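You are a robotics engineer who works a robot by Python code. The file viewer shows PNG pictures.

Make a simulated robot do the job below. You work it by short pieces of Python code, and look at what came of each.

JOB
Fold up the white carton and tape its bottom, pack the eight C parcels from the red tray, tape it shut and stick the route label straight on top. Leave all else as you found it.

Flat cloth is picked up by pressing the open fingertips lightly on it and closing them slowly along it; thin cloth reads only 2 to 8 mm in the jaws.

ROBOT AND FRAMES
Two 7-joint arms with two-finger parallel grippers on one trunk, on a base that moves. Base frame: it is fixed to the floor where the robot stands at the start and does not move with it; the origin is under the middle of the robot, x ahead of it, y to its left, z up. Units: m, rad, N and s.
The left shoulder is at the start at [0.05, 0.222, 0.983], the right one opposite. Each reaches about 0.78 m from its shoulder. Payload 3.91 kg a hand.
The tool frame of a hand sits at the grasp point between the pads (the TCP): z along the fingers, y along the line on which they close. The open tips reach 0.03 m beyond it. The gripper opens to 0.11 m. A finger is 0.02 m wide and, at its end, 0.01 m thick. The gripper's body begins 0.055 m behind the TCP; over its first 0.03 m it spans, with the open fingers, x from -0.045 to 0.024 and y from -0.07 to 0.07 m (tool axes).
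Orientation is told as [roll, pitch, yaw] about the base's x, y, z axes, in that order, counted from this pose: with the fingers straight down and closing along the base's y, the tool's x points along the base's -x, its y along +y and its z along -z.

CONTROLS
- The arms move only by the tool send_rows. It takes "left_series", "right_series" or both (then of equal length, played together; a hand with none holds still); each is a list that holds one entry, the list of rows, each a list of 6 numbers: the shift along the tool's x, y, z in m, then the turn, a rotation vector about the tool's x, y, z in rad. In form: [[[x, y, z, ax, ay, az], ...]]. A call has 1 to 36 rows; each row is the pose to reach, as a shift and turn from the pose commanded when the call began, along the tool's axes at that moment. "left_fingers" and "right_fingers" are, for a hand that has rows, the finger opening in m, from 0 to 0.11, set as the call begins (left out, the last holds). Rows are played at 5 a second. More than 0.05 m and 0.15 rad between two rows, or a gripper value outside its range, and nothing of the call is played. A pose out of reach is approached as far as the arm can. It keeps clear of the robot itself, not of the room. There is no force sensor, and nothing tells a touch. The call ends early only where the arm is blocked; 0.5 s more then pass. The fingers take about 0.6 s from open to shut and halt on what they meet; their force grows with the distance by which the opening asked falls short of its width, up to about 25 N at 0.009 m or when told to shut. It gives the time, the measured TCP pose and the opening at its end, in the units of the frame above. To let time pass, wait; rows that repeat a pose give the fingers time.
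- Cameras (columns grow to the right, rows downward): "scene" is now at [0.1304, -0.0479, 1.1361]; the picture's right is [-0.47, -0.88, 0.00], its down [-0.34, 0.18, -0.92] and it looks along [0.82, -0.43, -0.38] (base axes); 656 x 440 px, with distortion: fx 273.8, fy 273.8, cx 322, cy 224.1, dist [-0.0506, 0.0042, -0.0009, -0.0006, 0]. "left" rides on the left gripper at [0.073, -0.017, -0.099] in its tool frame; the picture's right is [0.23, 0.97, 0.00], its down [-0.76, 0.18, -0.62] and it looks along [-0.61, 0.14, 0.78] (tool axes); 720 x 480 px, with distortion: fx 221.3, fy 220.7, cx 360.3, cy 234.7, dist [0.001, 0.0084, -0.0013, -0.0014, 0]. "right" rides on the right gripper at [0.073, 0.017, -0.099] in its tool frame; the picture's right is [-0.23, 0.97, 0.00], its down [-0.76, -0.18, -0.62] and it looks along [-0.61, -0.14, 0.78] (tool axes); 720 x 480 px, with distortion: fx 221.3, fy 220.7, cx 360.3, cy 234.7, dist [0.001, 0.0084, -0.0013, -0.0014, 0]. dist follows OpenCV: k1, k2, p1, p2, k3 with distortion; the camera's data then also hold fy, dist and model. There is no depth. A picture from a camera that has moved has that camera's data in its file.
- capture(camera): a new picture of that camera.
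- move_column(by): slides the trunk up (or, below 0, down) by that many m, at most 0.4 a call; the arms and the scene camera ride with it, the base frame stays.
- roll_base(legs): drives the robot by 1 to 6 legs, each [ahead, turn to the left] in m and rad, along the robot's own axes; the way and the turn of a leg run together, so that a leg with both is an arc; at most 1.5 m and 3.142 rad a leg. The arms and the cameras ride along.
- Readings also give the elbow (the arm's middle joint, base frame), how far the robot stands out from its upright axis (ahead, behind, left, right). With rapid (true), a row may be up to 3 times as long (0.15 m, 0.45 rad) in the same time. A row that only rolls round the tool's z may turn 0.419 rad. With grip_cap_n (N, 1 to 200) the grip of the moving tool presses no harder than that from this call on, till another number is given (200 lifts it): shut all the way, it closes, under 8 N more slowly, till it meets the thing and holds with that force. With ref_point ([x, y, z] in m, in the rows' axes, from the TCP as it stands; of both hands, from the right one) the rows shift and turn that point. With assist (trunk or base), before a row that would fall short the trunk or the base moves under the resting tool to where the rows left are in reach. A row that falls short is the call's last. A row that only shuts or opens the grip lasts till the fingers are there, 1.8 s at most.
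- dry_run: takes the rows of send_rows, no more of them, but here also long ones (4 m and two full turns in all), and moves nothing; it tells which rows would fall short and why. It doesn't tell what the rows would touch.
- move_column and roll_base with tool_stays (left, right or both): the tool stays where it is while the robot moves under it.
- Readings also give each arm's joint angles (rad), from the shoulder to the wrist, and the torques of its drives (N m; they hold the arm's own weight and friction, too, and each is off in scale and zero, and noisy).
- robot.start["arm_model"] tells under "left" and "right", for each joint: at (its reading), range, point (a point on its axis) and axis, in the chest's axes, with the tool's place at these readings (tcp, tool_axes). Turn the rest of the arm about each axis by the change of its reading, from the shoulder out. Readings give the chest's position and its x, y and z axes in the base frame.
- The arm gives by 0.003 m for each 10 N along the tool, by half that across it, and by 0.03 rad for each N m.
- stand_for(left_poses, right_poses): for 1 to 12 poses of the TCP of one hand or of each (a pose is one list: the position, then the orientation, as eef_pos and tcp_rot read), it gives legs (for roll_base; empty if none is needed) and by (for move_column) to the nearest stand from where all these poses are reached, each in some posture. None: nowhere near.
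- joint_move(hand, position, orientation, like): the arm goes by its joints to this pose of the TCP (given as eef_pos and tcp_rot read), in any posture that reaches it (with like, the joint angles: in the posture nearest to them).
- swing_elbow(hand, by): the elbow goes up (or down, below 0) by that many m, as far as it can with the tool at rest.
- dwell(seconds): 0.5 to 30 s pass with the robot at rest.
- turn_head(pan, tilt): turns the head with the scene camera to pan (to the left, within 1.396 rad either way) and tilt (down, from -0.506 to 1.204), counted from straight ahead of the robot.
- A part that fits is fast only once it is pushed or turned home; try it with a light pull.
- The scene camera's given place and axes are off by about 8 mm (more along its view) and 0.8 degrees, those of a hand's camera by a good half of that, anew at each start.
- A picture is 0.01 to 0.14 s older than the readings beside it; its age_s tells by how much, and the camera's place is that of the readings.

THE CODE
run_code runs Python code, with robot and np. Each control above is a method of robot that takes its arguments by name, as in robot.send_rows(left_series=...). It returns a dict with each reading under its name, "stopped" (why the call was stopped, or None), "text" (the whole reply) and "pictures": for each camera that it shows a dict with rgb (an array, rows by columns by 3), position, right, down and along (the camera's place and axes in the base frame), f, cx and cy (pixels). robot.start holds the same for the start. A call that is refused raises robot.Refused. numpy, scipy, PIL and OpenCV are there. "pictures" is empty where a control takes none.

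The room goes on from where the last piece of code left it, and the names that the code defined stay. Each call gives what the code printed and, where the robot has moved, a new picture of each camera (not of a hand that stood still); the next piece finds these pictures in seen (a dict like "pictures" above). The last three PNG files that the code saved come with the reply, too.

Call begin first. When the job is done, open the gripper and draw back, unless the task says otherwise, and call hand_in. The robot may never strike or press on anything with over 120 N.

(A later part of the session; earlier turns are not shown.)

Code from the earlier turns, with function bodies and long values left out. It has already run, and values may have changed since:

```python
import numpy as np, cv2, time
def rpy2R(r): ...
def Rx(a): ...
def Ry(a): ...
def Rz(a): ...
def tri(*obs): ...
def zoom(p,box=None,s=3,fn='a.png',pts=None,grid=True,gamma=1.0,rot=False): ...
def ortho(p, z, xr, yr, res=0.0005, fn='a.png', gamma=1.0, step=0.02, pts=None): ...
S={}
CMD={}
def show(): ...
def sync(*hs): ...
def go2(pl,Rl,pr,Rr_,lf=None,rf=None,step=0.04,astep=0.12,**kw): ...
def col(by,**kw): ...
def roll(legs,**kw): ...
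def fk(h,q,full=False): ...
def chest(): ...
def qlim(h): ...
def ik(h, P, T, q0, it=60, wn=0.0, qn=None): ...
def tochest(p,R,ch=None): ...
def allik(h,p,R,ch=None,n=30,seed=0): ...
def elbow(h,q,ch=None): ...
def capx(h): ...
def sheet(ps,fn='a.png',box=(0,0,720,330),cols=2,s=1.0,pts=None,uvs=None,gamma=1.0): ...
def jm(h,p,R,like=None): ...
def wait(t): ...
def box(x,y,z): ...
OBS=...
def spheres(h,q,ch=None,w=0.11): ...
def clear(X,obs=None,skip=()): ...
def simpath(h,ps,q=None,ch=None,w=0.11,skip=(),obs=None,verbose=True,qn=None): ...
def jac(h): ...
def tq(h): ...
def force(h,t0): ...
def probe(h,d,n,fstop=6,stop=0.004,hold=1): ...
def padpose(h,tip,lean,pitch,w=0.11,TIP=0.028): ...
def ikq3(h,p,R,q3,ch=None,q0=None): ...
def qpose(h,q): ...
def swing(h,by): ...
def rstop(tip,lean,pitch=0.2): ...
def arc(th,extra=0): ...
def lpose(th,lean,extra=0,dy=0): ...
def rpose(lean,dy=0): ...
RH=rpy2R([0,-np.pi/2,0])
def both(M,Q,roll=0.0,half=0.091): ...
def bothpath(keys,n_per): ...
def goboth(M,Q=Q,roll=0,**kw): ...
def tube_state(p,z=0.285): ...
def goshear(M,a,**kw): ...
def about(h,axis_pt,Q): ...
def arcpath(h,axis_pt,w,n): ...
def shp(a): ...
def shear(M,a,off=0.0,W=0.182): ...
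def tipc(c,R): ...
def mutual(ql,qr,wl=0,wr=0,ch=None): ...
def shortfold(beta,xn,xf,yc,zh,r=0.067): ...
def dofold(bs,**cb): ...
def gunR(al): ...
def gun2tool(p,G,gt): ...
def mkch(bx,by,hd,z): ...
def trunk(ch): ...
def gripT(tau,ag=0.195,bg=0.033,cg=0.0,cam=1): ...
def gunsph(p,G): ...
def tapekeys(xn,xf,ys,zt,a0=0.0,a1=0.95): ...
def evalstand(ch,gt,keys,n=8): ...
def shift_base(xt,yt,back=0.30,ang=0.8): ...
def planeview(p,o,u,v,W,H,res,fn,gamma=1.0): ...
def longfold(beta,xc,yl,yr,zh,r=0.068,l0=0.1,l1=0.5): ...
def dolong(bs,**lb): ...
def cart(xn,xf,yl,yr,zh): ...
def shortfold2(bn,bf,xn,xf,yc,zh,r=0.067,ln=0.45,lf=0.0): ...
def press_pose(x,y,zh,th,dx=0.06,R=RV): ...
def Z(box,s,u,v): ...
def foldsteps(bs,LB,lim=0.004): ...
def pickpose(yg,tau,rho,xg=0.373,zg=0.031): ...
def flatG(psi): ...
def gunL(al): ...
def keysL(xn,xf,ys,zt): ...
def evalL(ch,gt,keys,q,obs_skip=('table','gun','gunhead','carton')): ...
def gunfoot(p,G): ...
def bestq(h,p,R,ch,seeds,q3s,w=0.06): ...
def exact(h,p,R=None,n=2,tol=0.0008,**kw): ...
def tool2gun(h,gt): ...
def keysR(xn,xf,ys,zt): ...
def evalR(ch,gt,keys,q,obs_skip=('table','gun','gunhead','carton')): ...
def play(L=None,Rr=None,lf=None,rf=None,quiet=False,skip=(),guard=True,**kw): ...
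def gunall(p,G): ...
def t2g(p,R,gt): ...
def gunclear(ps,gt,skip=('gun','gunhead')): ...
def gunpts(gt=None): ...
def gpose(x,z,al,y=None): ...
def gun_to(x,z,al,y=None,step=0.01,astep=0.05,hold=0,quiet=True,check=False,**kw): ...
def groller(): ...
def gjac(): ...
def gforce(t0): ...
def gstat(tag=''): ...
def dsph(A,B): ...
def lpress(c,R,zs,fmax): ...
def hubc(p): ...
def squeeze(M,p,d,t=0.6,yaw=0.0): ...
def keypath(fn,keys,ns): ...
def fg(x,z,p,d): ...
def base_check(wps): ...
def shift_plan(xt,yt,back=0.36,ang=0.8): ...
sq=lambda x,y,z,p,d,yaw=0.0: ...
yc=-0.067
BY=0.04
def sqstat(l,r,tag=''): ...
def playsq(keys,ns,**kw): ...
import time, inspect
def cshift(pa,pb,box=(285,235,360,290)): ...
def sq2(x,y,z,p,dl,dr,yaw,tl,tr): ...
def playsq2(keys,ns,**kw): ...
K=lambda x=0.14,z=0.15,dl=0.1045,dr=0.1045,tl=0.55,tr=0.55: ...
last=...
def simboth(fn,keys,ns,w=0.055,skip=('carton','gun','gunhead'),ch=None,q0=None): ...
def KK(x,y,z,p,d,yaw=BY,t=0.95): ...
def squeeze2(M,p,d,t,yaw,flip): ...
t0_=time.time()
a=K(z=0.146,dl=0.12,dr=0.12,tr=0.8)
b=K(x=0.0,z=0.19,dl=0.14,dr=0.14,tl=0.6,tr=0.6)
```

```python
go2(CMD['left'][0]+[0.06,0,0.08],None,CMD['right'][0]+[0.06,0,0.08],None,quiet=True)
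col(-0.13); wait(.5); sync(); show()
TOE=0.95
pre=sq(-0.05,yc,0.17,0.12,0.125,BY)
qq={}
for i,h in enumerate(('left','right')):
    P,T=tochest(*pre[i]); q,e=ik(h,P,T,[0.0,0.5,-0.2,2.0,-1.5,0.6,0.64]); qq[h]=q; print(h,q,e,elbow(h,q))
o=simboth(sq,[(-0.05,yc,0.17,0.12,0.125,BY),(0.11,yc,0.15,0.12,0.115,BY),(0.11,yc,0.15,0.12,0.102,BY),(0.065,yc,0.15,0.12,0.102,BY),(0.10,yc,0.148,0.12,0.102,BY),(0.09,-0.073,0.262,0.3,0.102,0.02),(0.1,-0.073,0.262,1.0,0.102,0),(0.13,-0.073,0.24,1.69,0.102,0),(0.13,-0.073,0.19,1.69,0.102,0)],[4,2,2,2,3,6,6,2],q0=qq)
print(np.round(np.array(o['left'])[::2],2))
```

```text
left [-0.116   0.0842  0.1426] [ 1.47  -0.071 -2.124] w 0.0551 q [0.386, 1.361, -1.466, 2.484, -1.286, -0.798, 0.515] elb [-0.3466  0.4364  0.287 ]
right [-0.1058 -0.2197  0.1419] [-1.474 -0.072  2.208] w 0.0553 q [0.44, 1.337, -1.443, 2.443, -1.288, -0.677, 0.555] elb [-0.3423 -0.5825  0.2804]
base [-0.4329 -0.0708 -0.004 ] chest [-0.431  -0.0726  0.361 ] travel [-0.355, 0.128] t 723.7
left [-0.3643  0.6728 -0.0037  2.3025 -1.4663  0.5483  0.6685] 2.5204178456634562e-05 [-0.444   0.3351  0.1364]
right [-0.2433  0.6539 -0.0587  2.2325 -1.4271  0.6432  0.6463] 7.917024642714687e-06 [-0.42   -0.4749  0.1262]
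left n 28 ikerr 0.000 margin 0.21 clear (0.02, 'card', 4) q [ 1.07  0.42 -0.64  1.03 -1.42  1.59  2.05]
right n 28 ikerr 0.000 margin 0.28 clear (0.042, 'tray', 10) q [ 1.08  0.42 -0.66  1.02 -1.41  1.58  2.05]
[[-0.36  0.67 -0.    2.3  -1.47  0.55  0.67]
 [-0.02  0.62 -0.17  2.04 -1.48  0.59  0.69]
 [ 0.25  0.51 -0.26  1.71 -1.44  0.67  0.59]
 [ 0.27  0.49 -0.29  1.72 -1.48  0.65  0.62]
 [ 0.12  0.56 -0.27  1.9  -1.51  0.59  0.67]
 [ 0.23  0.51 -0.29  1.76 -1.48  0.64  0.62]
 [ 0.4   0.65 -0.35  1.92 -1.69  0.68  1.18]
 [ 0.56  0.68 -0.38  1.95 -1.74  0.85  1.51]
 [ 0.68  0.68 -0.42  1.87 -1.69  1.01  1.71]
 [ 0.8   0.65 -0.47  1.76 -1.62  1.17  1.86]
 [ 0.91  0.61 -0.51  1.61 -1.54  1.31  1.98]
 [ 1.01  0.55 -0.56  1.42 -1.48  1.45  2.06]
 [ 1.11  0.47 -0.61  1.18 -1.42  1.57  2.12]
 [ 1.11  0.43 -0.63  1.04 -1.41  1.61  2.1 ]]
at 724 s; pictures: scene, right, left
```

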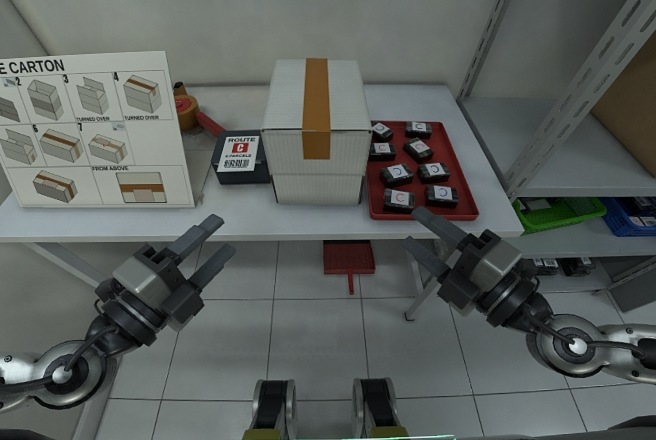

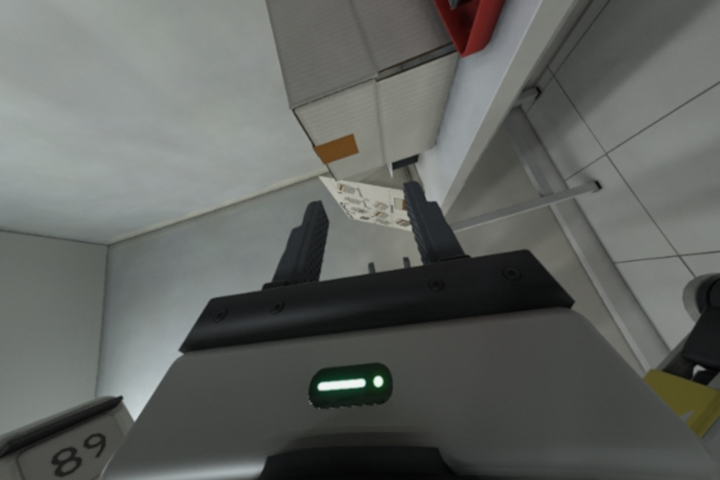

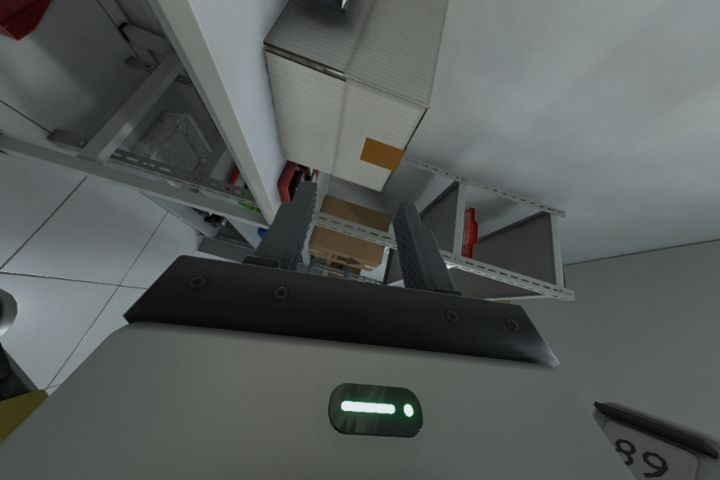

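```python
def jcheck(h,q1,w=0.055,skip=()):
    q0=np.array(S[h+'_joint angles']); c,C=chest(); worst=(9,''); pts=[]
    for s in np.linspace(0,1,15):
        q=q0+(q1-q0)*s; pts.append(c+C@fk(h,q)[0]); worst=min(worst,clear(spheres(h,q,w=w),skip=skip))
    pts=np.array(pts); print(h,'tcp range',pts.min(0),pts.max(0),'clear',worst); return worst[0]
OBS['carton']=box((0.075,0.34),(-0.163,0.037),(0,0.196))
for i,h in enumerate(('left','right')):
    if jcheck(h,qq[h])>0.04: jm(h,*pre[i],like=qq[h])
show()
```

```text
left tcp range [-0.1156  0.0002  0.1438] [-0.0666  0.0847  0.1958] clear (0.115, 'carton')
left at [-0.0661  0.0724  0.1717] [ 1.503 -0.098 -2.475] q [-0.358, 0.838, -0.086, 2.304, -1.333, 0.38, 0.6]
right tcp range [-0.1059 -0.2188  0.143 ] [-0.0554 -0.1405  0.1911] clear (0.107, 'carton')
right at [-0.0552 -0.2067  0.1707] [-1.498 -0.094  2.554] q [-0.164, 0.969, -0.284, 2.238, -1.103, 0.325, 0.449]
left [-0.0662  0.0723  0.1717] [ 1.503 -0.097 -2.475] w 0.0551 q [-0.356, 0.84, -0.086, 2.304, -1.333, 0.38, 0.6] elb [-0.4316  0.3672  0.1672]
right [-0.0552 -0.2067  0.1707] [-1.498 -0.094  2.554] w 0.0553 q [-0.164, 0.969, -0.284, 2.238, -1.103, 0.325, 0.449] elb [-0.3927 -0.5349  0.1869]
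base [-0.4329 -0.0708 -0.004 ] chest [-0.431  -0.0726  0.3612] travel [-0.355, 0.128] t 730.2
at 730 s; pictures: scene, right, left
```

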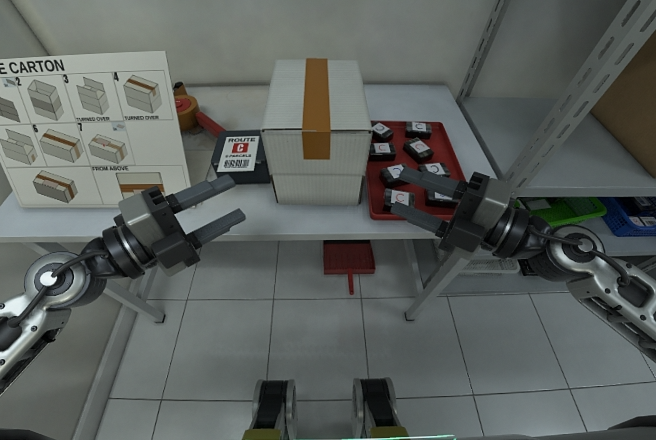

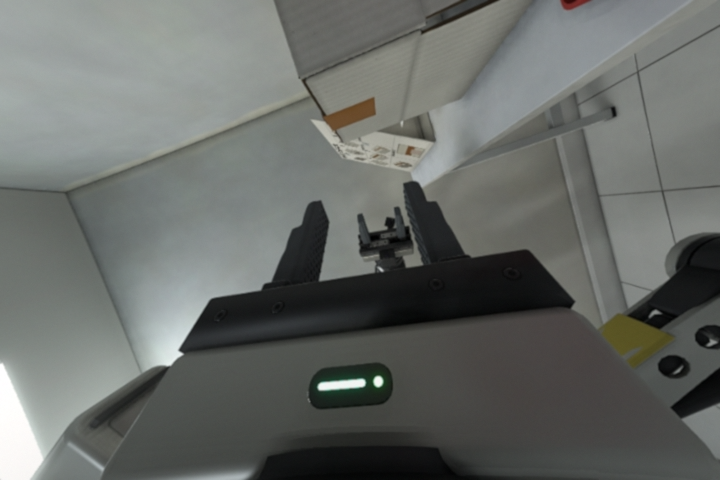

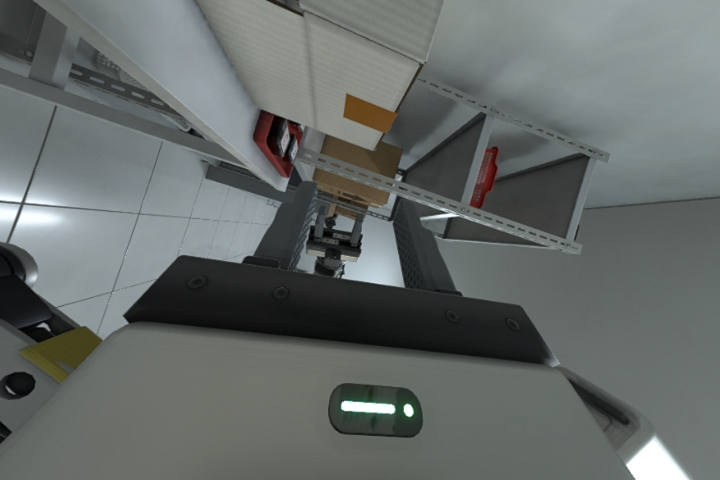

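```python
swing('left',-0.04); swing('right',-0.06); show()
ps=capx('scene'); pl_=capx('left'); pr_=capx('right')
ortho(ps,0.194,(0.0,0.4),(-0.22,0.1),res=0.0004,fn='a.png',gamma=0.8)
zoom(pl_,(260,0,480,150),5,'b.png'); zoom(pr_,(240,0,460,160),5,'c.png')
```

```text
left q [-0.367, 0.625, 0.023, 2.302, -1.485, 0.597, 0.67] elb [-0.4463  0.3248  0.1287] (0.117, 'carton')
right q [-0.243, 0.66, -0.063, 2.236, -1.433, 0.634, 0.653] elb [-0.4197 -0.4764  0.1272] (0.094, 'tray')
left [-0.0662  0.0724  0.1717] [ 1.503 -0.098 -2.475] w 0.0551 q [-0.367, 0.627, 0.023, 2.304, -1.487, 0.595, 0.672] elb [-0.4463  0.3248  0.1287]
right [-0.0551 -0.2067  0.1707] [-1.5   -0.094  2.554] w 0.0553 q [-0.243, 0.66, -0.063, 2.236, -1.433, 0.634, 0.653] elb [-0.4197 -0.4764  0.1272]
base [-0.4329 -0.0708 -0.004 ] chest [-0.4311 -0.0727  0.3612] travel [-0.355, 0.128] t 732.2
at 732 s; pictures: scene, a.png, b.png, c.png
```

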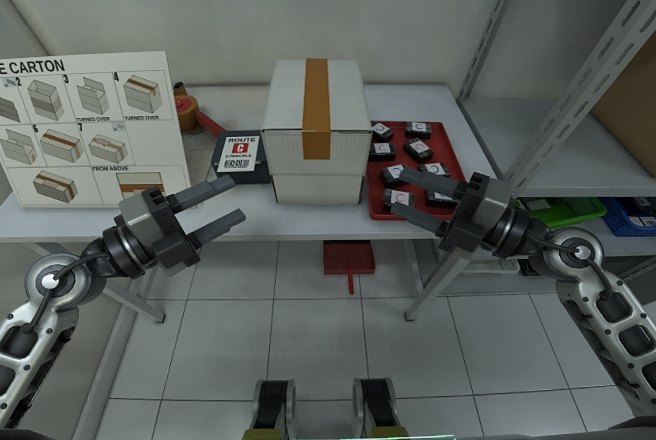

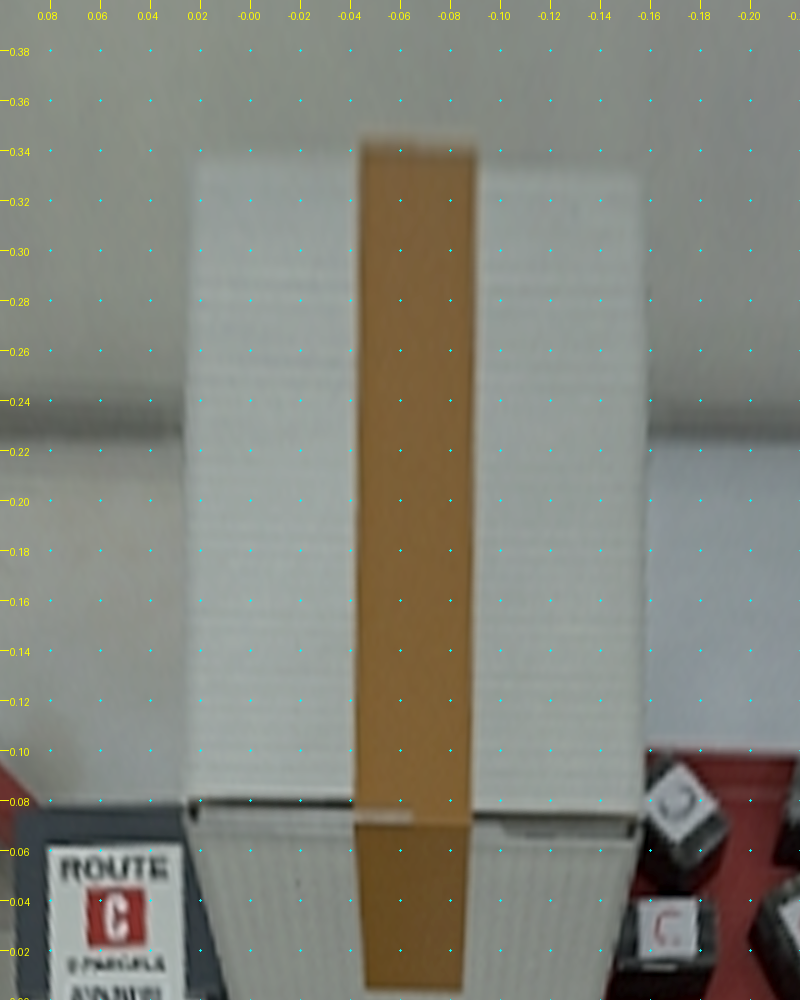

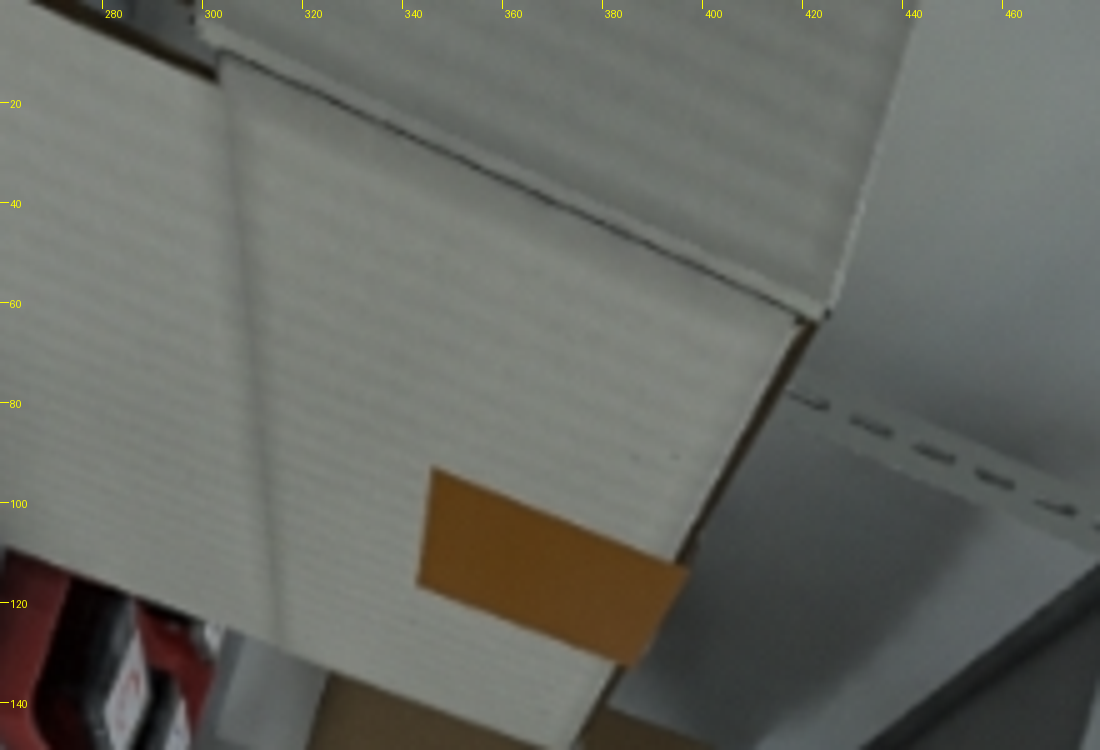

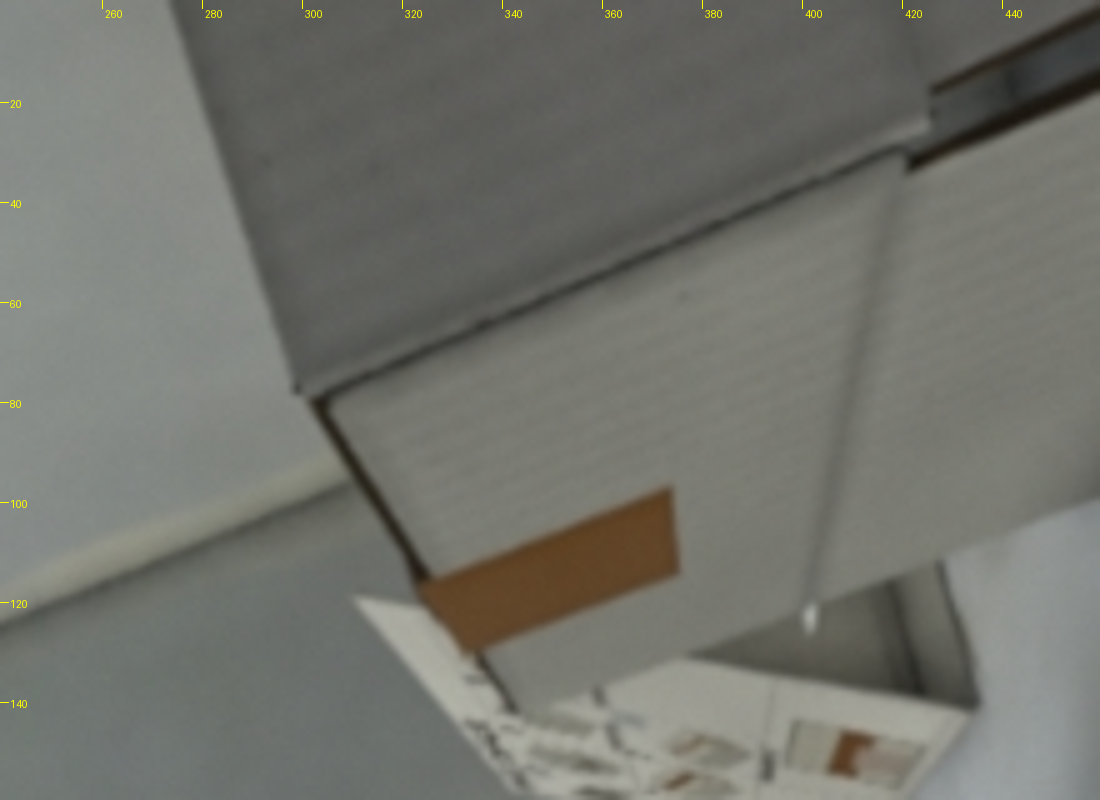

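```python
print(tri((pl_,(346,93.5)),(pr_,(375.5,114))),tri((pl_,(343,116.5)),(pr_,(374,97))))
print(tri((pl_,(425,63)),(pr_,(343,142))))
yc=-0.066
k0=(-0.05,-0.067,0.17,0.12,0.125,BY); k1=(0.108,yc,0.147,0.12,0.118,0.0); k2=(0.108,yc,0.147,0.12,0.112,0.0)
playsq([k0,k1,k2],[6,2]); tl0=tq('left'); tr0=tq('right')
last=k2
for d in(0.108,0.105,0.103):
    k=(0.108,yc,0.147,0.12,d,0.0); playsq([last,k],[2]); last=k
```

```text
(array([ 0.072 , -0.0423,  0.1333]), [0.0003, 0.0003]) (array([ 0.07  , -0.0878,  0.1334]), [0.0005, 0.0005])
(array([0.0779, 0.0274, 0.1915]), [0.002, 0.002])
 L [-1.9 -1.9 -2.5] [-8.7  4.8 -2.6] R [-0.9  0.3  1.6] [ 3.8 -1.2 -4.2]
 L [-1.1 -1.2 -0.7] [ 2.6  0.7 -0.3] R [ 0.2 -1.1 -0.4] [-4.9 -4.5  0.4]
 L [-0.   3.6  0.1] [-2.   8.   0.9] R [ 0.6 -3.5 -0. ] [-1.5 -6.7 -1.4]
 L [ 0.1  5.8 -0.1] [1.2 9.6 0.2] R [-0.4 -4.9 -0.2] [ -3.2 -11.4  -0.8]
at 736 s; pictures: scene, right, left
```

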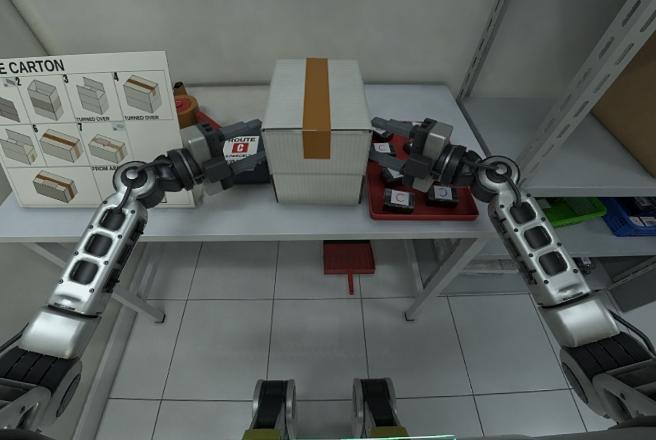

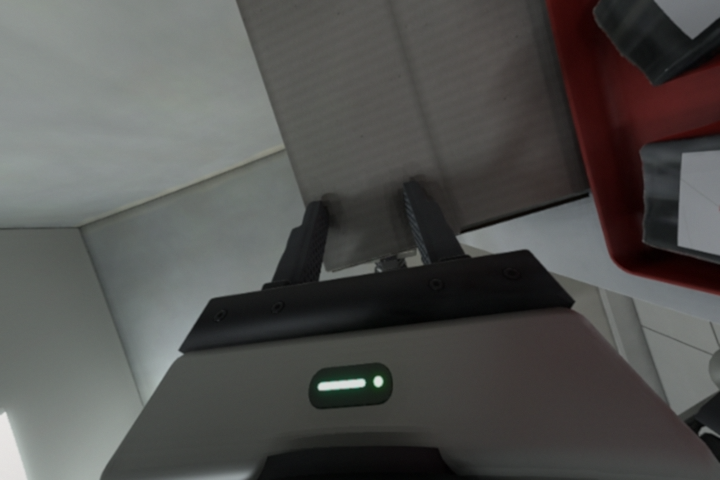

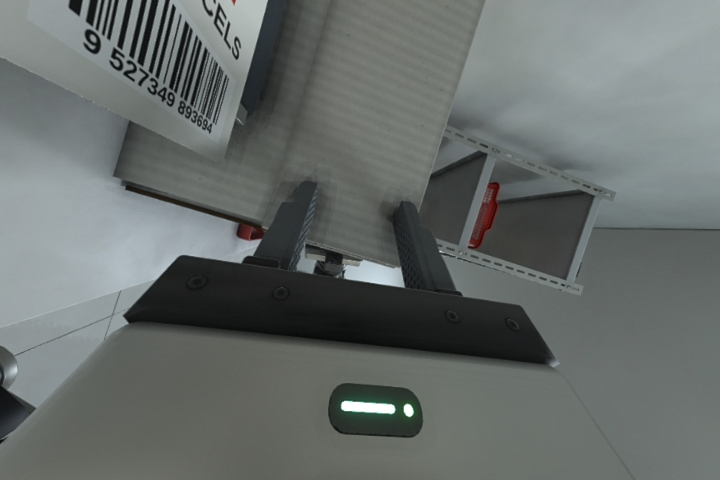

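```python
pl1=capx('left'); pr1=capx('right')
k=(0.108,yc,0.155,0.12,0.103,0.0); playsq([last,k],[3]); last=k
pl2=capx('left'); pr2=capx('right')
sheet([pl1,pl2,pr1,pr2],'b.png',box=(30,0,680,330),s=1.0,gamma=0.7)
```

```text
L [ 0.6  4.8 -0. ] [ 0.1 10.  -0.5] R [ 0.4 -6.5 -0.5] [ -2.3 -10.9  -1. ]
at 737 s; pictures: scene, right, left, b.png
```

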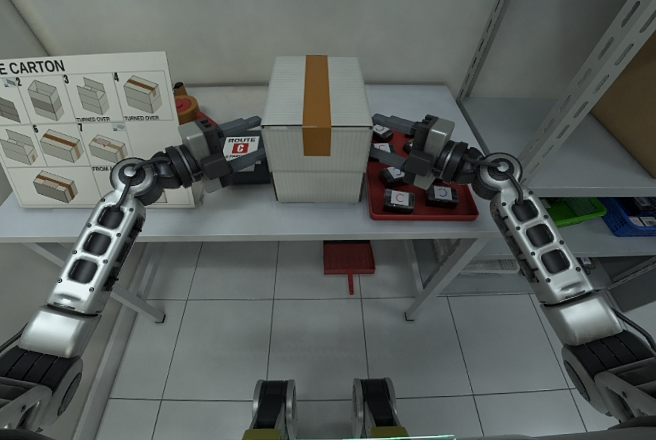

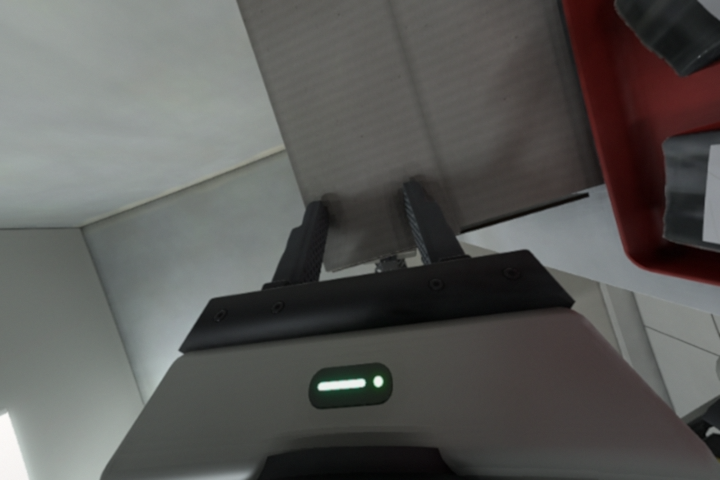

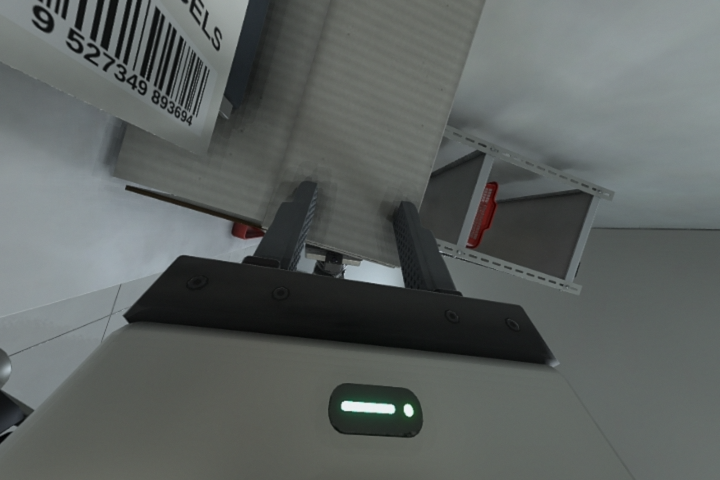

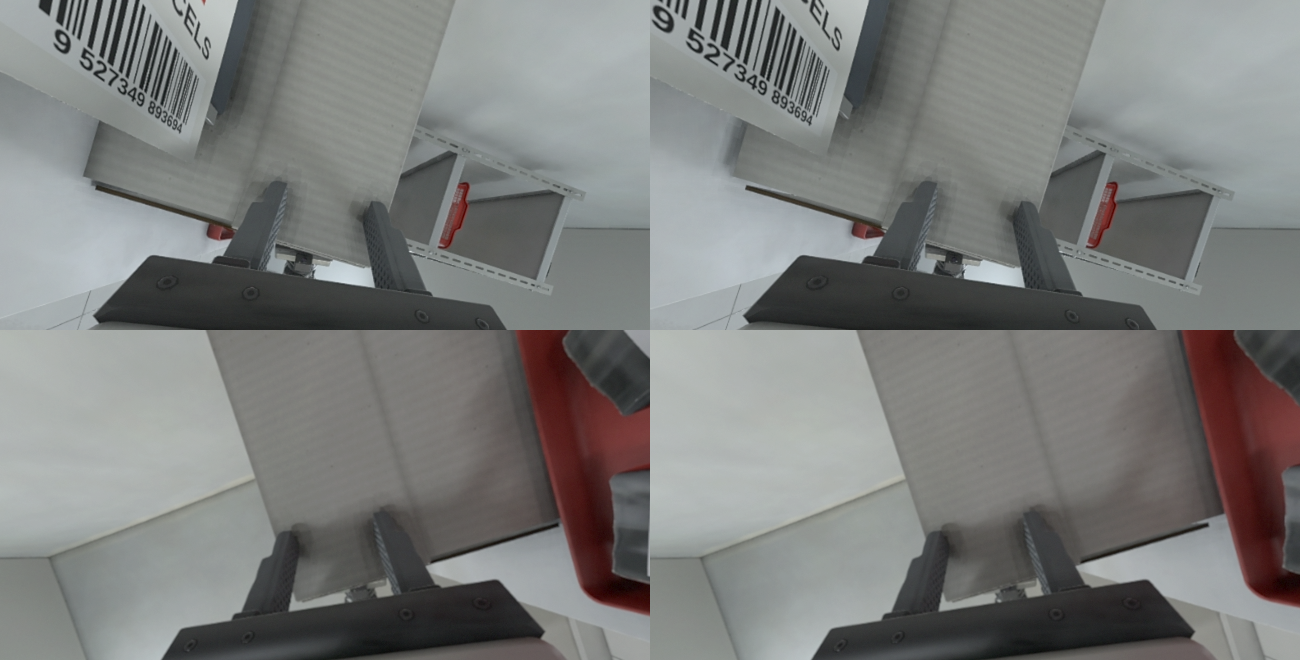

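```python
CP=np.array([[-0.034,0.048],[0.231,0.048],[0.228,-0.147],[-0.03,-0.147]])
def low(k):
    a=k[3]-0.12; X=np.array([[c[0]*np.cos(a)+c[1]*np.sin(a),-c[0]*np.sin(a)+c[1]*np.cos(a)] for c in CP])+[k[0],k[2]]
    return X
keys=[last,(0.095,-0.068,0.20,0.22,0.103,0),(0.09,-0.069,0.27,0.6,0.103,0),(0.095,-0.069,0.295,1.0,0.103,0),(0.115,-0.069,0.29,1.35,0.103,0),(0.14,-0.069,0.255,1.69,0.103,0),(0.14,-0.069,0.231,1.69,0.103,0)]
ns=[4,7,6,5,6,2]
for k in keypath(lambda *k:k,keys,[2]*6): X=low(k); print(np.round(k[:4],3),'minz %.3f x %.3f..%.3f'%(X[:,1].min(),X[:,0].min(),X[:,0].max()))
o=simboth(sq,keys,ns)
playsq(keys[:3],ns[:2]); last=keys[2]; show()
```

```text
[ 0.108 -0.066  0.155  0.12 ] minz 0.008 x 0.074..0.339
[ 0.102 -0.067  0.178  0.17 ] minz 0.019 x 0.064..0.335
[ 0.095 -0.068  0.2    0.22 ] minz 0.031 x 0.050..0.330
[ 0.092 -0.068  0.235  0.41 ] minz 0.029 x 0.022..0.328
[ 0.09  -0.069  0.27   0.6  ] minz 0.034 x -0.004..0.317
[ 0.092 -0.069  0.282  0.8  ] minz 0.025 x -0.023..0.302
[ 0.095 -0.069  0.295  1.   ] minz 0.026 x -0.037..0.279
[ 0.105 -0.069  0.292  1.175] minz 0.022 x -0.038..0.261
[ 0.115 -0.069  0.29   1.35 ] minz 0.026 x -0.034..0.237
[ 0.128 -0.069  0.272  1.52 ] minz 0.023 x -0.022..0.214
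[ 0.14  -0.069  0.255  1.69 ] minz 0.024 x -0.007..0.188
[ 0.14  -0.069  0.243  1.69 ] minz 0.012 x -0.007..0.188
[ 0.14  -0.069  0.231  1.69 ] minz 0.000 x -0.007..0.188
left n 31 ikerr 0.000 margin 0.32 clear (0.017, 'card', 0) q [ 1.17  0.39 -0.6   0.96 -1.44  1.66  2.08]
right n 31 ikerr 0.000 margin 0.34 clear (0.049, 'tray', 0) q [ 1.17  0.38 -0.62  0.96 -1.44  1.65  2.09]
 L [-0.2  4.2 -0.5] [-5.4  9.7 -2.4] R [ 0.1 -6.  -0.1] [-10.8 -13.   -2.9]
left [0.0807 0.0537 0.2757] [ 1.178 -0.472 -2.416] w 0.0552 q [0.656, 0.674, -0.356, 1.895, -1.693, 1.045, 1.667] elb [-0.2212  0.3303  0.1875]
right [ 0.081  -0.1935  0.2761] [-1.188 -0.481  2.415] w 0.0553 q [0.668, 0.668, -0.387, 1.894, -1.7, 1.019, 1.681] elb [-0.219  -0.4721  0.1834]
base [-0.4329 -0.0708 -0.004 ] chest [-0.4314 -0.0732  0.3616] travel [-0.355, 0.128] t 739.7
at 740 s; pictures: scene, right, left
```

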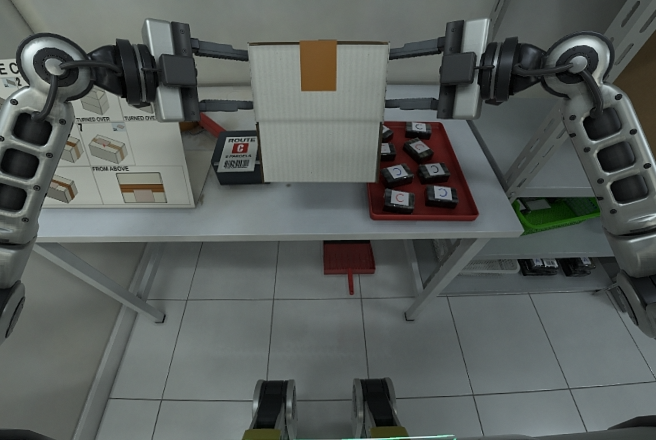

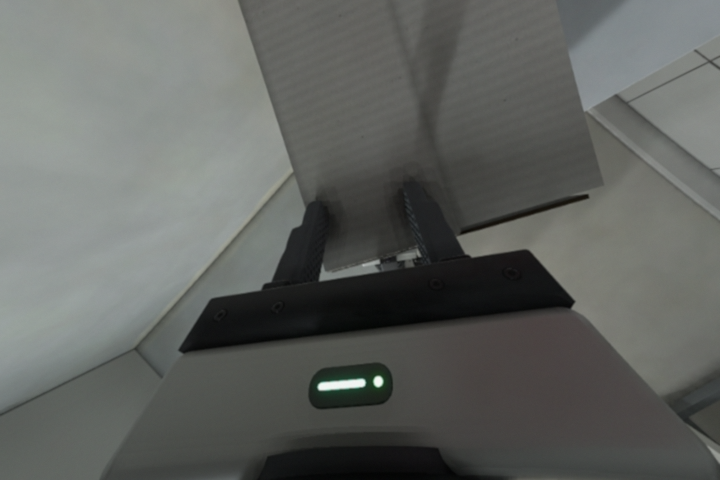

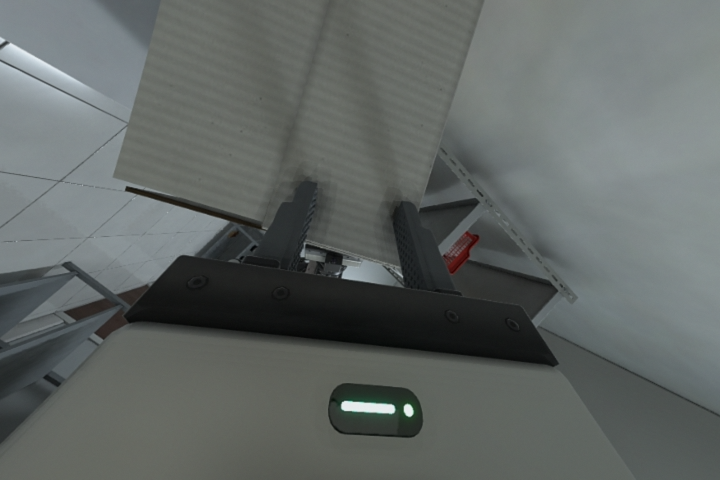

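```python
playsq(keys[2:6],ns[2:5]); last=keys[5]; show()
```

```text
L [-0.5  4.4 -1.6] [-8.2 14.3 -6.9] R [-0.  -6.4 -1.2] [ -8.8 -14.4  -8. ]
left [0.1408 0.0539 0.2644] [-0.2   -0.932 -1.409] w 0.0552 q [1.218, 0.407, -0.618, 0.96, -1.415, 1.684, 2.117] elb [-0.113   0.2539  0.2815]
right [ 0.1413 -0.1939  0.2648] [ 0.207 -0.937  1.402] w 0.0554 q [1.229, 0.391, -0.635, 0.946, -1.407, 1.67, 2.117] elb [-0.1122 -0.3984  0.282 ]
base [-0.4329 -0.0708 -0.004 ] chest [-0.4315 -0.0731  0.3616] travel [-0.355, 0.128] t 743.7
at 744 s; pictures: scene, right, left
```

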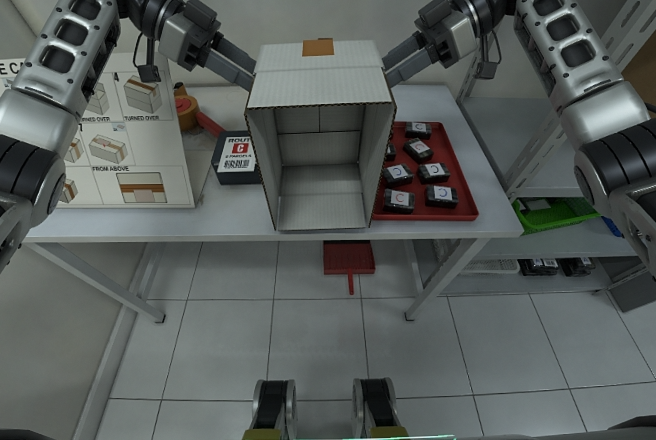

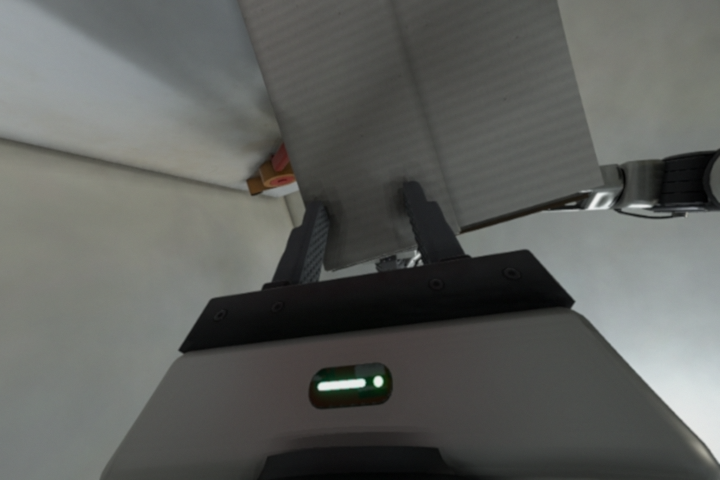

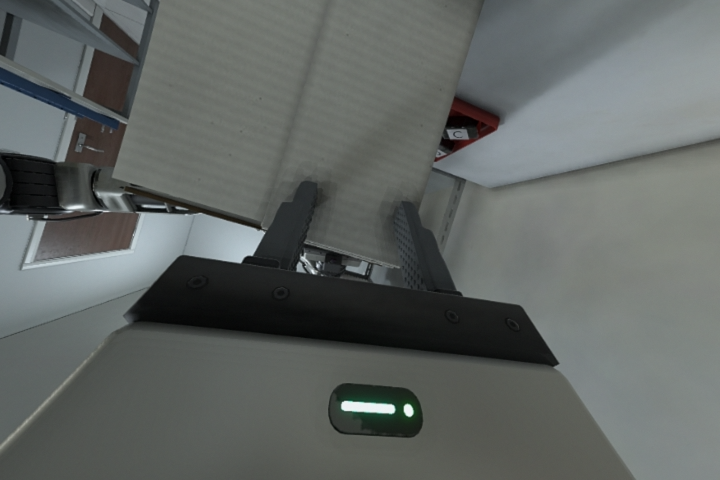

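```python
k=(0.14,-0.068,0.24,1.69,0.103,0); playsq([last,k],[3]); last=k
tl0=tq('left'); tr0=tq('right')
for z in(0.235,0.232,0.2295,0.227,0.2245):
    k=(0.14,-0.068,z,1.69,0.103,0); playsq([last,k],[1]); last=k
    if force('left',tl0)[2]+force('right',tr0)[2]>5: break
print(last)
```

```text
L [-1.   5.2 -0.1] [-8.  12.1 -6.1] R [ 0.1 -5.5  0.8] [ -6.6 -12.1  -7.6]
 L [ 0.9  4.1 -0.9] [ 0.3  0.8 -0.4] R [-0.8 -5.6 -0.3] [-0.4 -0.9 -0.4]
 L [0.8 3.7 1.9] [ 2.5 -1.2  3.3] R [ 1.3 -6.2  3.1] [-2.2 -3.1  2.5]
(0.14, -0.068, 0.232, 1.69, 0.103, 0)
at 746 s; pictures: scene, right, left
```

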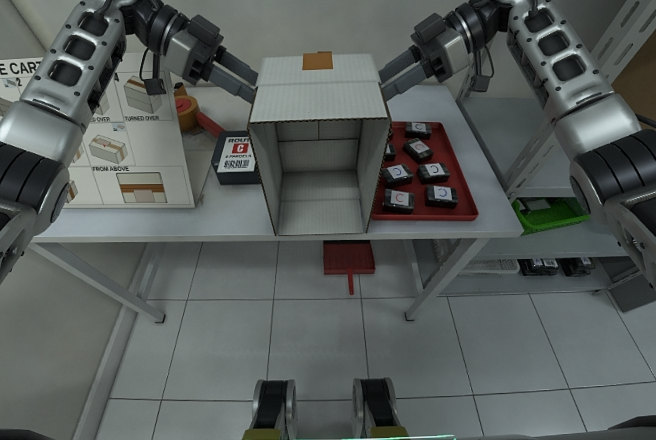

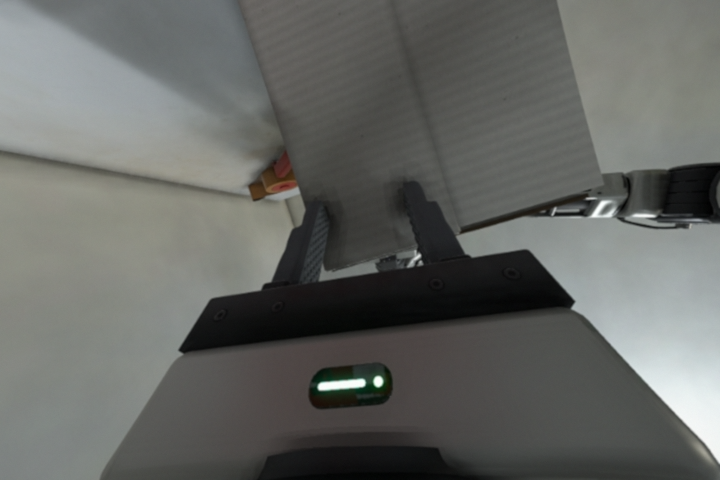

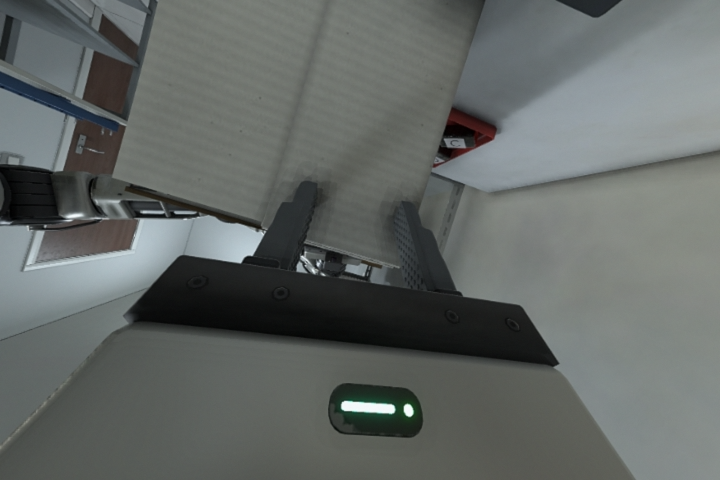

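```python
k1=(0.14,-0.068,0.2335,1.69,0.109,0); k2=(0.13,-0.068,0.24,1.69,0.125,0); k3=(0.06,-0.068,0.27,1.3,0.135,0)
playsq([last,k1,k2,k3],[3,2,4]); last=k3
OBS['carton']=box((-0.01,0.192),(-0.165,0.03),(0,0.268))
yc=-0.068
print(RH)
for bx,cz in((-0.43,0.49),(-0.36,0.49),(-0.43,0.43)):
  ch=mkch(bx,-0.073,0,cz)
  keys=[(-0.05,0.19,0.3,0.091),(0.015,0.17,0.3,0.091),(0.03,0.25,0.5,0.091),(0.09,0.27,1.2,0.091),(0.13,0.24,1.87,0.091)]
  P=[p[0] for p in keypath(fg,keys,[2,3,6,6])]; res=[]
  for q in allik('left',*P[0],ch=ch,n=20):
    qs,me,mm,wo=simpath('left',P,q=q,ch=ch,w=0.03,skip=['carton','gun','gunhead'],verbose=False); qs=np.array(qs)
    res.append((round(me,3),round(mm,2),round(np.abs(qs[:,5]).min(),2),wo,np.round(q,2),np.round(qs[-1],2),np.round(elbow('left',q,ch),2)))
  res.sort(key=lambda r:(r[0],-r[1])); print(bx,cz)
  for r in res[:5]: print('   ',*r)
show()
```

```text
L [ 0.2 -1.5 -1.8] [  3.9 -15.3   4.1] R [ 0.8 -0.7  0.3] [-1.7 14.1  5.4]
[[-0.  0.  1.]
 [ 0.  1.  0.]
 [-1.  0. -0.]]
-0.43 0.49
    0.0 0.13 1.14 (0.101, 'disp', 2) [ 1.25  0.38 -2.32  2.16 -0.29 -1.87  2.2 ] [ 1.49 -0.05 -1.83  0.35  1.89 -1.69  0.39] [-0.12  0.25  0.39]
    0.005 0.0 0.33 (0.101, 'disp', 2) [-0.61 -0.4  -0.27  2.16 -0.44 -0.33 -0.04] [ 1.29 -0.29  0.44  0.35 -0.47 -1.9   0.14] [-0.52  0.03  0.26]
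    0.014 0.0 0.65 (0.101, 'disp', 2) [-0.42  0.05 -0.52  2.16  2.21  0.67 -2.35] [ 1.28 -0.27  0.27  0.34  2.86  1.91 -2.97] [-0.49  0.15  0.21]
-0.36 0.49
    0.0 0.04 1.56 (0.101, 'disp', 2) [ 0.87  0.5  -2.14  2.26 -0.66 -1.97  1.89] [ 1.34  0.3  -1.39  1.13  1.54 -1.78  0.83] [-0.11  0.28  0.31]
    0.06 0.0 0.14 (0.101, 'disp', 2) [-0.91 -0.4  -0.33  2.26 -0.37 -0.14 -0.15] [ 1.14 -0.4   0.53  0.63 -0.64 -2.01  0.04] [-0.51  0.03  0.31]
    0.063 0.0 0.41 (0.101, 'disp', 2) [-0.78 -0.09 -0.47  2.26  1.99  0.41 -2.33] [ 1.15 -0.4   0.46  0.59  2.58  2.01 -3.  ] [-0.5   0.11  0.27]
    0.068 0.0 0.14 (0.085, 'card', 17) [-0.91 -0.4  -0.33  2.26  2.78  0.14  2.99] [ 1.13 -0.4   0.66  0.71  2.37  2.01  3.  ] [-0.51  0.03  0.31]
-0.43 0.43
    0.0 0.07 1.15 (0.101, 'disp', 2) [ 1.47  0.34 -2.34  2.33 -0.09 -1.94  2.25] [ 1.62 -0.01 -1.88  0.45  2.   -1.76  0.44] [-0.1   0.24  0.39]
    0.0 0.0 0.82 (0.101, 'disp', 2) [ 1.7   0.08 -2.55  2.33  0.19 -1.93  2.63] [ 1.68 -0.04 -2.16  0.45  2.27 -1.7   0.41] [-0.08  0.16  0.45]
    0.035 0.0 0.54 (0.101, 'disp', 2) [-0.59 -0.4  -0.37  2.33 -0.5  -0.54 -0.05] [ 1.4  -0.38  0.78  0.44 -0.82 -2.01  0.06] [-0.52  0.03  0.19]
    0.041 0.0 0.93 (0.101, 'disp', 2) [-0.27  0.18 -0.66  2.33  2.32  0.98 -2.41] [ 1.4  -0.31  0.5   0.35  2.63  2.01 -3.  ] [-0.44  0.19  0.14]
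left [0.0572 0.081  0.2788] [ 0.449 -0.901 -1.93 ] w 0.0552 q [0.871, 0.717, -0.424, 1.7, -1.412, 1.463, 2.133] elb [-0.1914  0.3376  0.2252]
right [ 0.0578 -0.2192  0.2809] [-0.445 -0.903  1.928] w 0.0551 q [0.89, 0.688, -0.442, 1.695, -1.428, 1.463, 2.149] elb [-0.1893 -0.4772  0.2248]
base [-0.4329 -0.0708 -0.004 ] chest [-0.4303 -0.0738  0.3606] travel [-0.355, 0.128] t 748.1
at 748 s; pictures: scene, right, left
```

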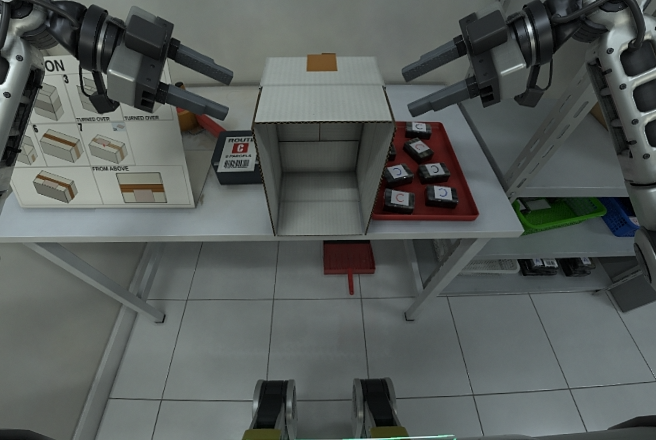

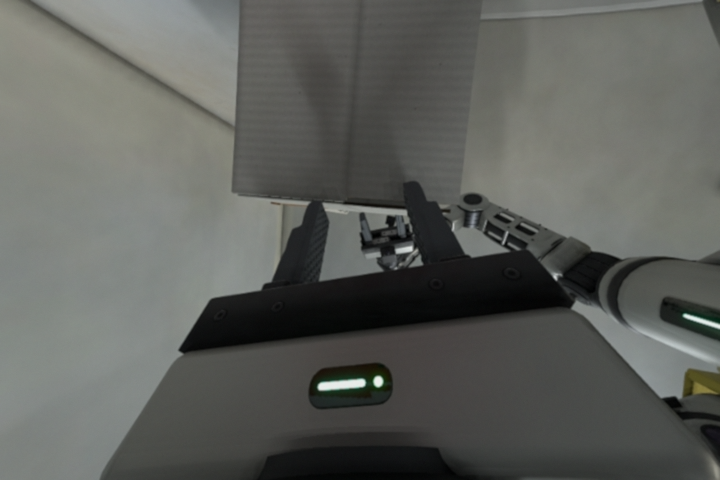

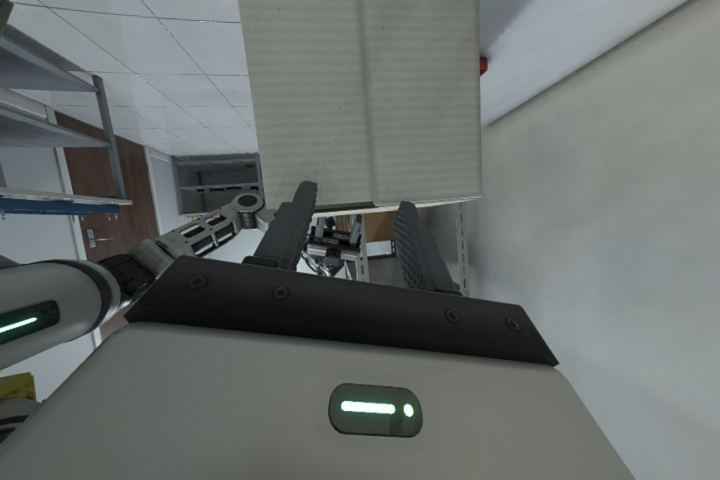

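```python
def fg2(x,z,p,d,flip=0):
    R=Ry(p)@RH@Rz(np.pi*flip)
    return (np.array([x,yc+d,z]),R),(np.array([x,yc-d,z]),R)
t0_=time.time(); best=[]
for flip in(0,1):
 for pp in(0.0,0.3):
  for bx,cz in((-0.50,0.49),(-0.43,0.49),(-0.55,0.40),(-0.48,0.40),(-0.55,0.30)):
    ch=mkch(bx,-0.073,0,cz); sh=-0.29-bx
    # base roll folded into x
    keys=[(-0.04,0.165,pp,0.091,flip),(0.015,0.15,pp,0.091,flip),(0.03,0.23,pp+0.2,0.091,flip),(0.15-sh*0.6,0.26,pp+0.9,0.091,flip),(0.2-sh,0.23,pp+1.57,0.091,flip),(0.205-sh,0.17,pp+1.57,0.091,flip)]
    P=[p[0] for p in keypath(fg2,keys,[2,2,5,5,2])]
    for q in allik('left',*P[0],ch=ch,n=12):
        qs,me,mm,wo=simpath('left',P,q=q,ch=ch,w=0.03,obs=trunk(ch),verbose=False); qs=np.array(qs)
        if me<0.003: best.append((round(min(mm,np.abs(qs[:,5]).min()),2),flip,pp,bx,cz,wo,np.round(q,2),np.round(qs[-1],2),np.round(elbow('left',q,ch),2)))
best.sort(key=lambda r:-r[0])
for r in best[:14]: print(*r)
print(time.time()-t0_)
```

```text
0.3 1 0.0 -0.5 0.49 (0.022, 'trunk', 0) [ 1.08  0.38 -2.21  1.72 -0.62 -1.71 -0.92] [ 1.46  0.38 -1.84  1.36  1.53 -1.25 -2.14] [-0.21  0.25  0.35]
0.27 1 0.3 -0.5 0.49 (0.022, 'trunk', 0) [ 0.92  0.56 -1.83  1.89 -0.48 -1.45 -1.26] [ 1.26  0.24 -1.48  0.99  1.51 -1.64 -2.4 ] [-0.24  0.29  0.33]
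0.27 1 0.3 -0.43 0.49 (0.022, 'trunk', 0) [ 1.03  0.5  -2.13  2.06 -0.47 -1.73 -1.11] [ 1.34  0.24 -1.65  0.99  1.66 -1.55 -2.4 ] [-0.15  0.28  0.34]
0.23 0 0.0 -0.5 0.49 (0.022, 'trunk', 0) [ 0.6   0.53 -1.58  1.72 -1.   -1.37  1.9 ] [ 1.03  0.35 -1.16  1.36  1.03 -1.65  0.88] [-0.3   0.28  0.27]
0.16 0 0.0 -0.43 0.49 (0.022, 'trunk', 0) [ 0.94  0.43 -2.18  1.87 -0.79 -1.85  2.09] [ 1.34  0.4  -1.65  1.36  1.39 -1.36  0.99] [-0.16  0.26  0.32]
0.14 1 0.0 -0.43 0.49 (0.022, 'trunk', 0) [ 0.95  0.42 -2.2   1.87 -0.77 -1.86 -1.04] [ 1.36  0.4  -1.68  1.36  1.41 -1.34 -2.15] [-0.16  0.26  0.32]
0.1 1 0.0 -0.48 0.4 (0.022, 'trunk', 0) [ 0.8   0.62 -1.68  2.07 -0.83 -1.55 -1.42] [ 1.19  0.38 -1.14  1.45  1.18 -1.79 -2.19] [-0.25  0.31  0.22]
0.0 0 0.3 -0.55 0.3 (0.022, 'trunk', 0) [ 1.94  0.42 -2.26  2.14 -2.86  1.41 -0.97] [ 1.95  0.22 -2.11  1.11 -0.83  1.6  -2.43] [-0.24  0.26  0.39]
0.0 1 0.0 -0.5 0.49 (0.018, 'trunk', 12) [-0.04  0.25 -0.71  1.72 -1.46 -0.72 -1.5 ] [ 0.8   0.2  -0.76  1.36  0.67 -1.85 -2.44] [-0.45  0.21  0.2 ]
0.0 1 0.0 -0.55 0.4 (0.022, 'trunk', 0) [ 0.64  0.55 -1.32  1.87 -0.83 -1.23 -1.52] [ 1.1   0.33 -1.    1.45  1.06 -1.88 -2.23] [-0.34  0.29  0.19]
19.411572694778442
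at 748 s; pictures: none, as the robot has not moved
```

```python
col(0.127); roll([[-0.07,0]]); wait(.5); sync(); show()
pre=fg2(-0.07,0.19,0.1,0.13)
for i,h in enumerate(('left','right')):
    P,T=tochest(*pre[i]); q,e=ik(h,P,T,[0.7,0.55,-1.7,1.8,-0.9,-1.45,1.9]); qq[h]=q; print(h,q,e,elbow(h,q)); jcheck(h,q)
```

```text
base [-0.5004 -0.0756 -0.006 ]
left [-0.0129  0.0822  0.4064] [ 0.446 -0.903 -1.931] w 0.0552 q [0.867, 0.707, -0.412, 1.698, -1.419, 1.473, 2.135] elb [-0.2599  0.3333  0.3523]
right [-0.012  -0.2195  0.4079] [-0.443 -0.902  1.929] w 0.0551 q [0.888, 0.684, -0.438, 1.691, -1.428, 1.468, 2.149] elb [-0.2571 -0.4754  0.3553]
base [-0.5007 -0.0755 -0.006 ] chest [-0.4994 -0.0725  0.488 ] travel [-0.482, 0.001] t 752.0
left [ 0.7094  0.7225 -1.7012  2.0066 -0.8497 -1.4539  1.8536] 4.588161684231024e-05 [-0.2962  0.331   0.307 ]
left tcp range [-0.07  -0.051  0.19 ] [0.0122 0.0822 0.4071] clear (-0.011, 'carton')
right [ 0.7098  0.6874 -1.6984  1.9933 -0.844  -1.4616  1.8365] 2.2234043133291204e-05 [-0.2946 -0.4689  0.3022]
right tcp range [-0.07   -0.2187  0.19  ] [ 0.0113 -0.086   0.4077] clear (-0.01, 'carton')
at 752 s; pictures: scene, right, left
```

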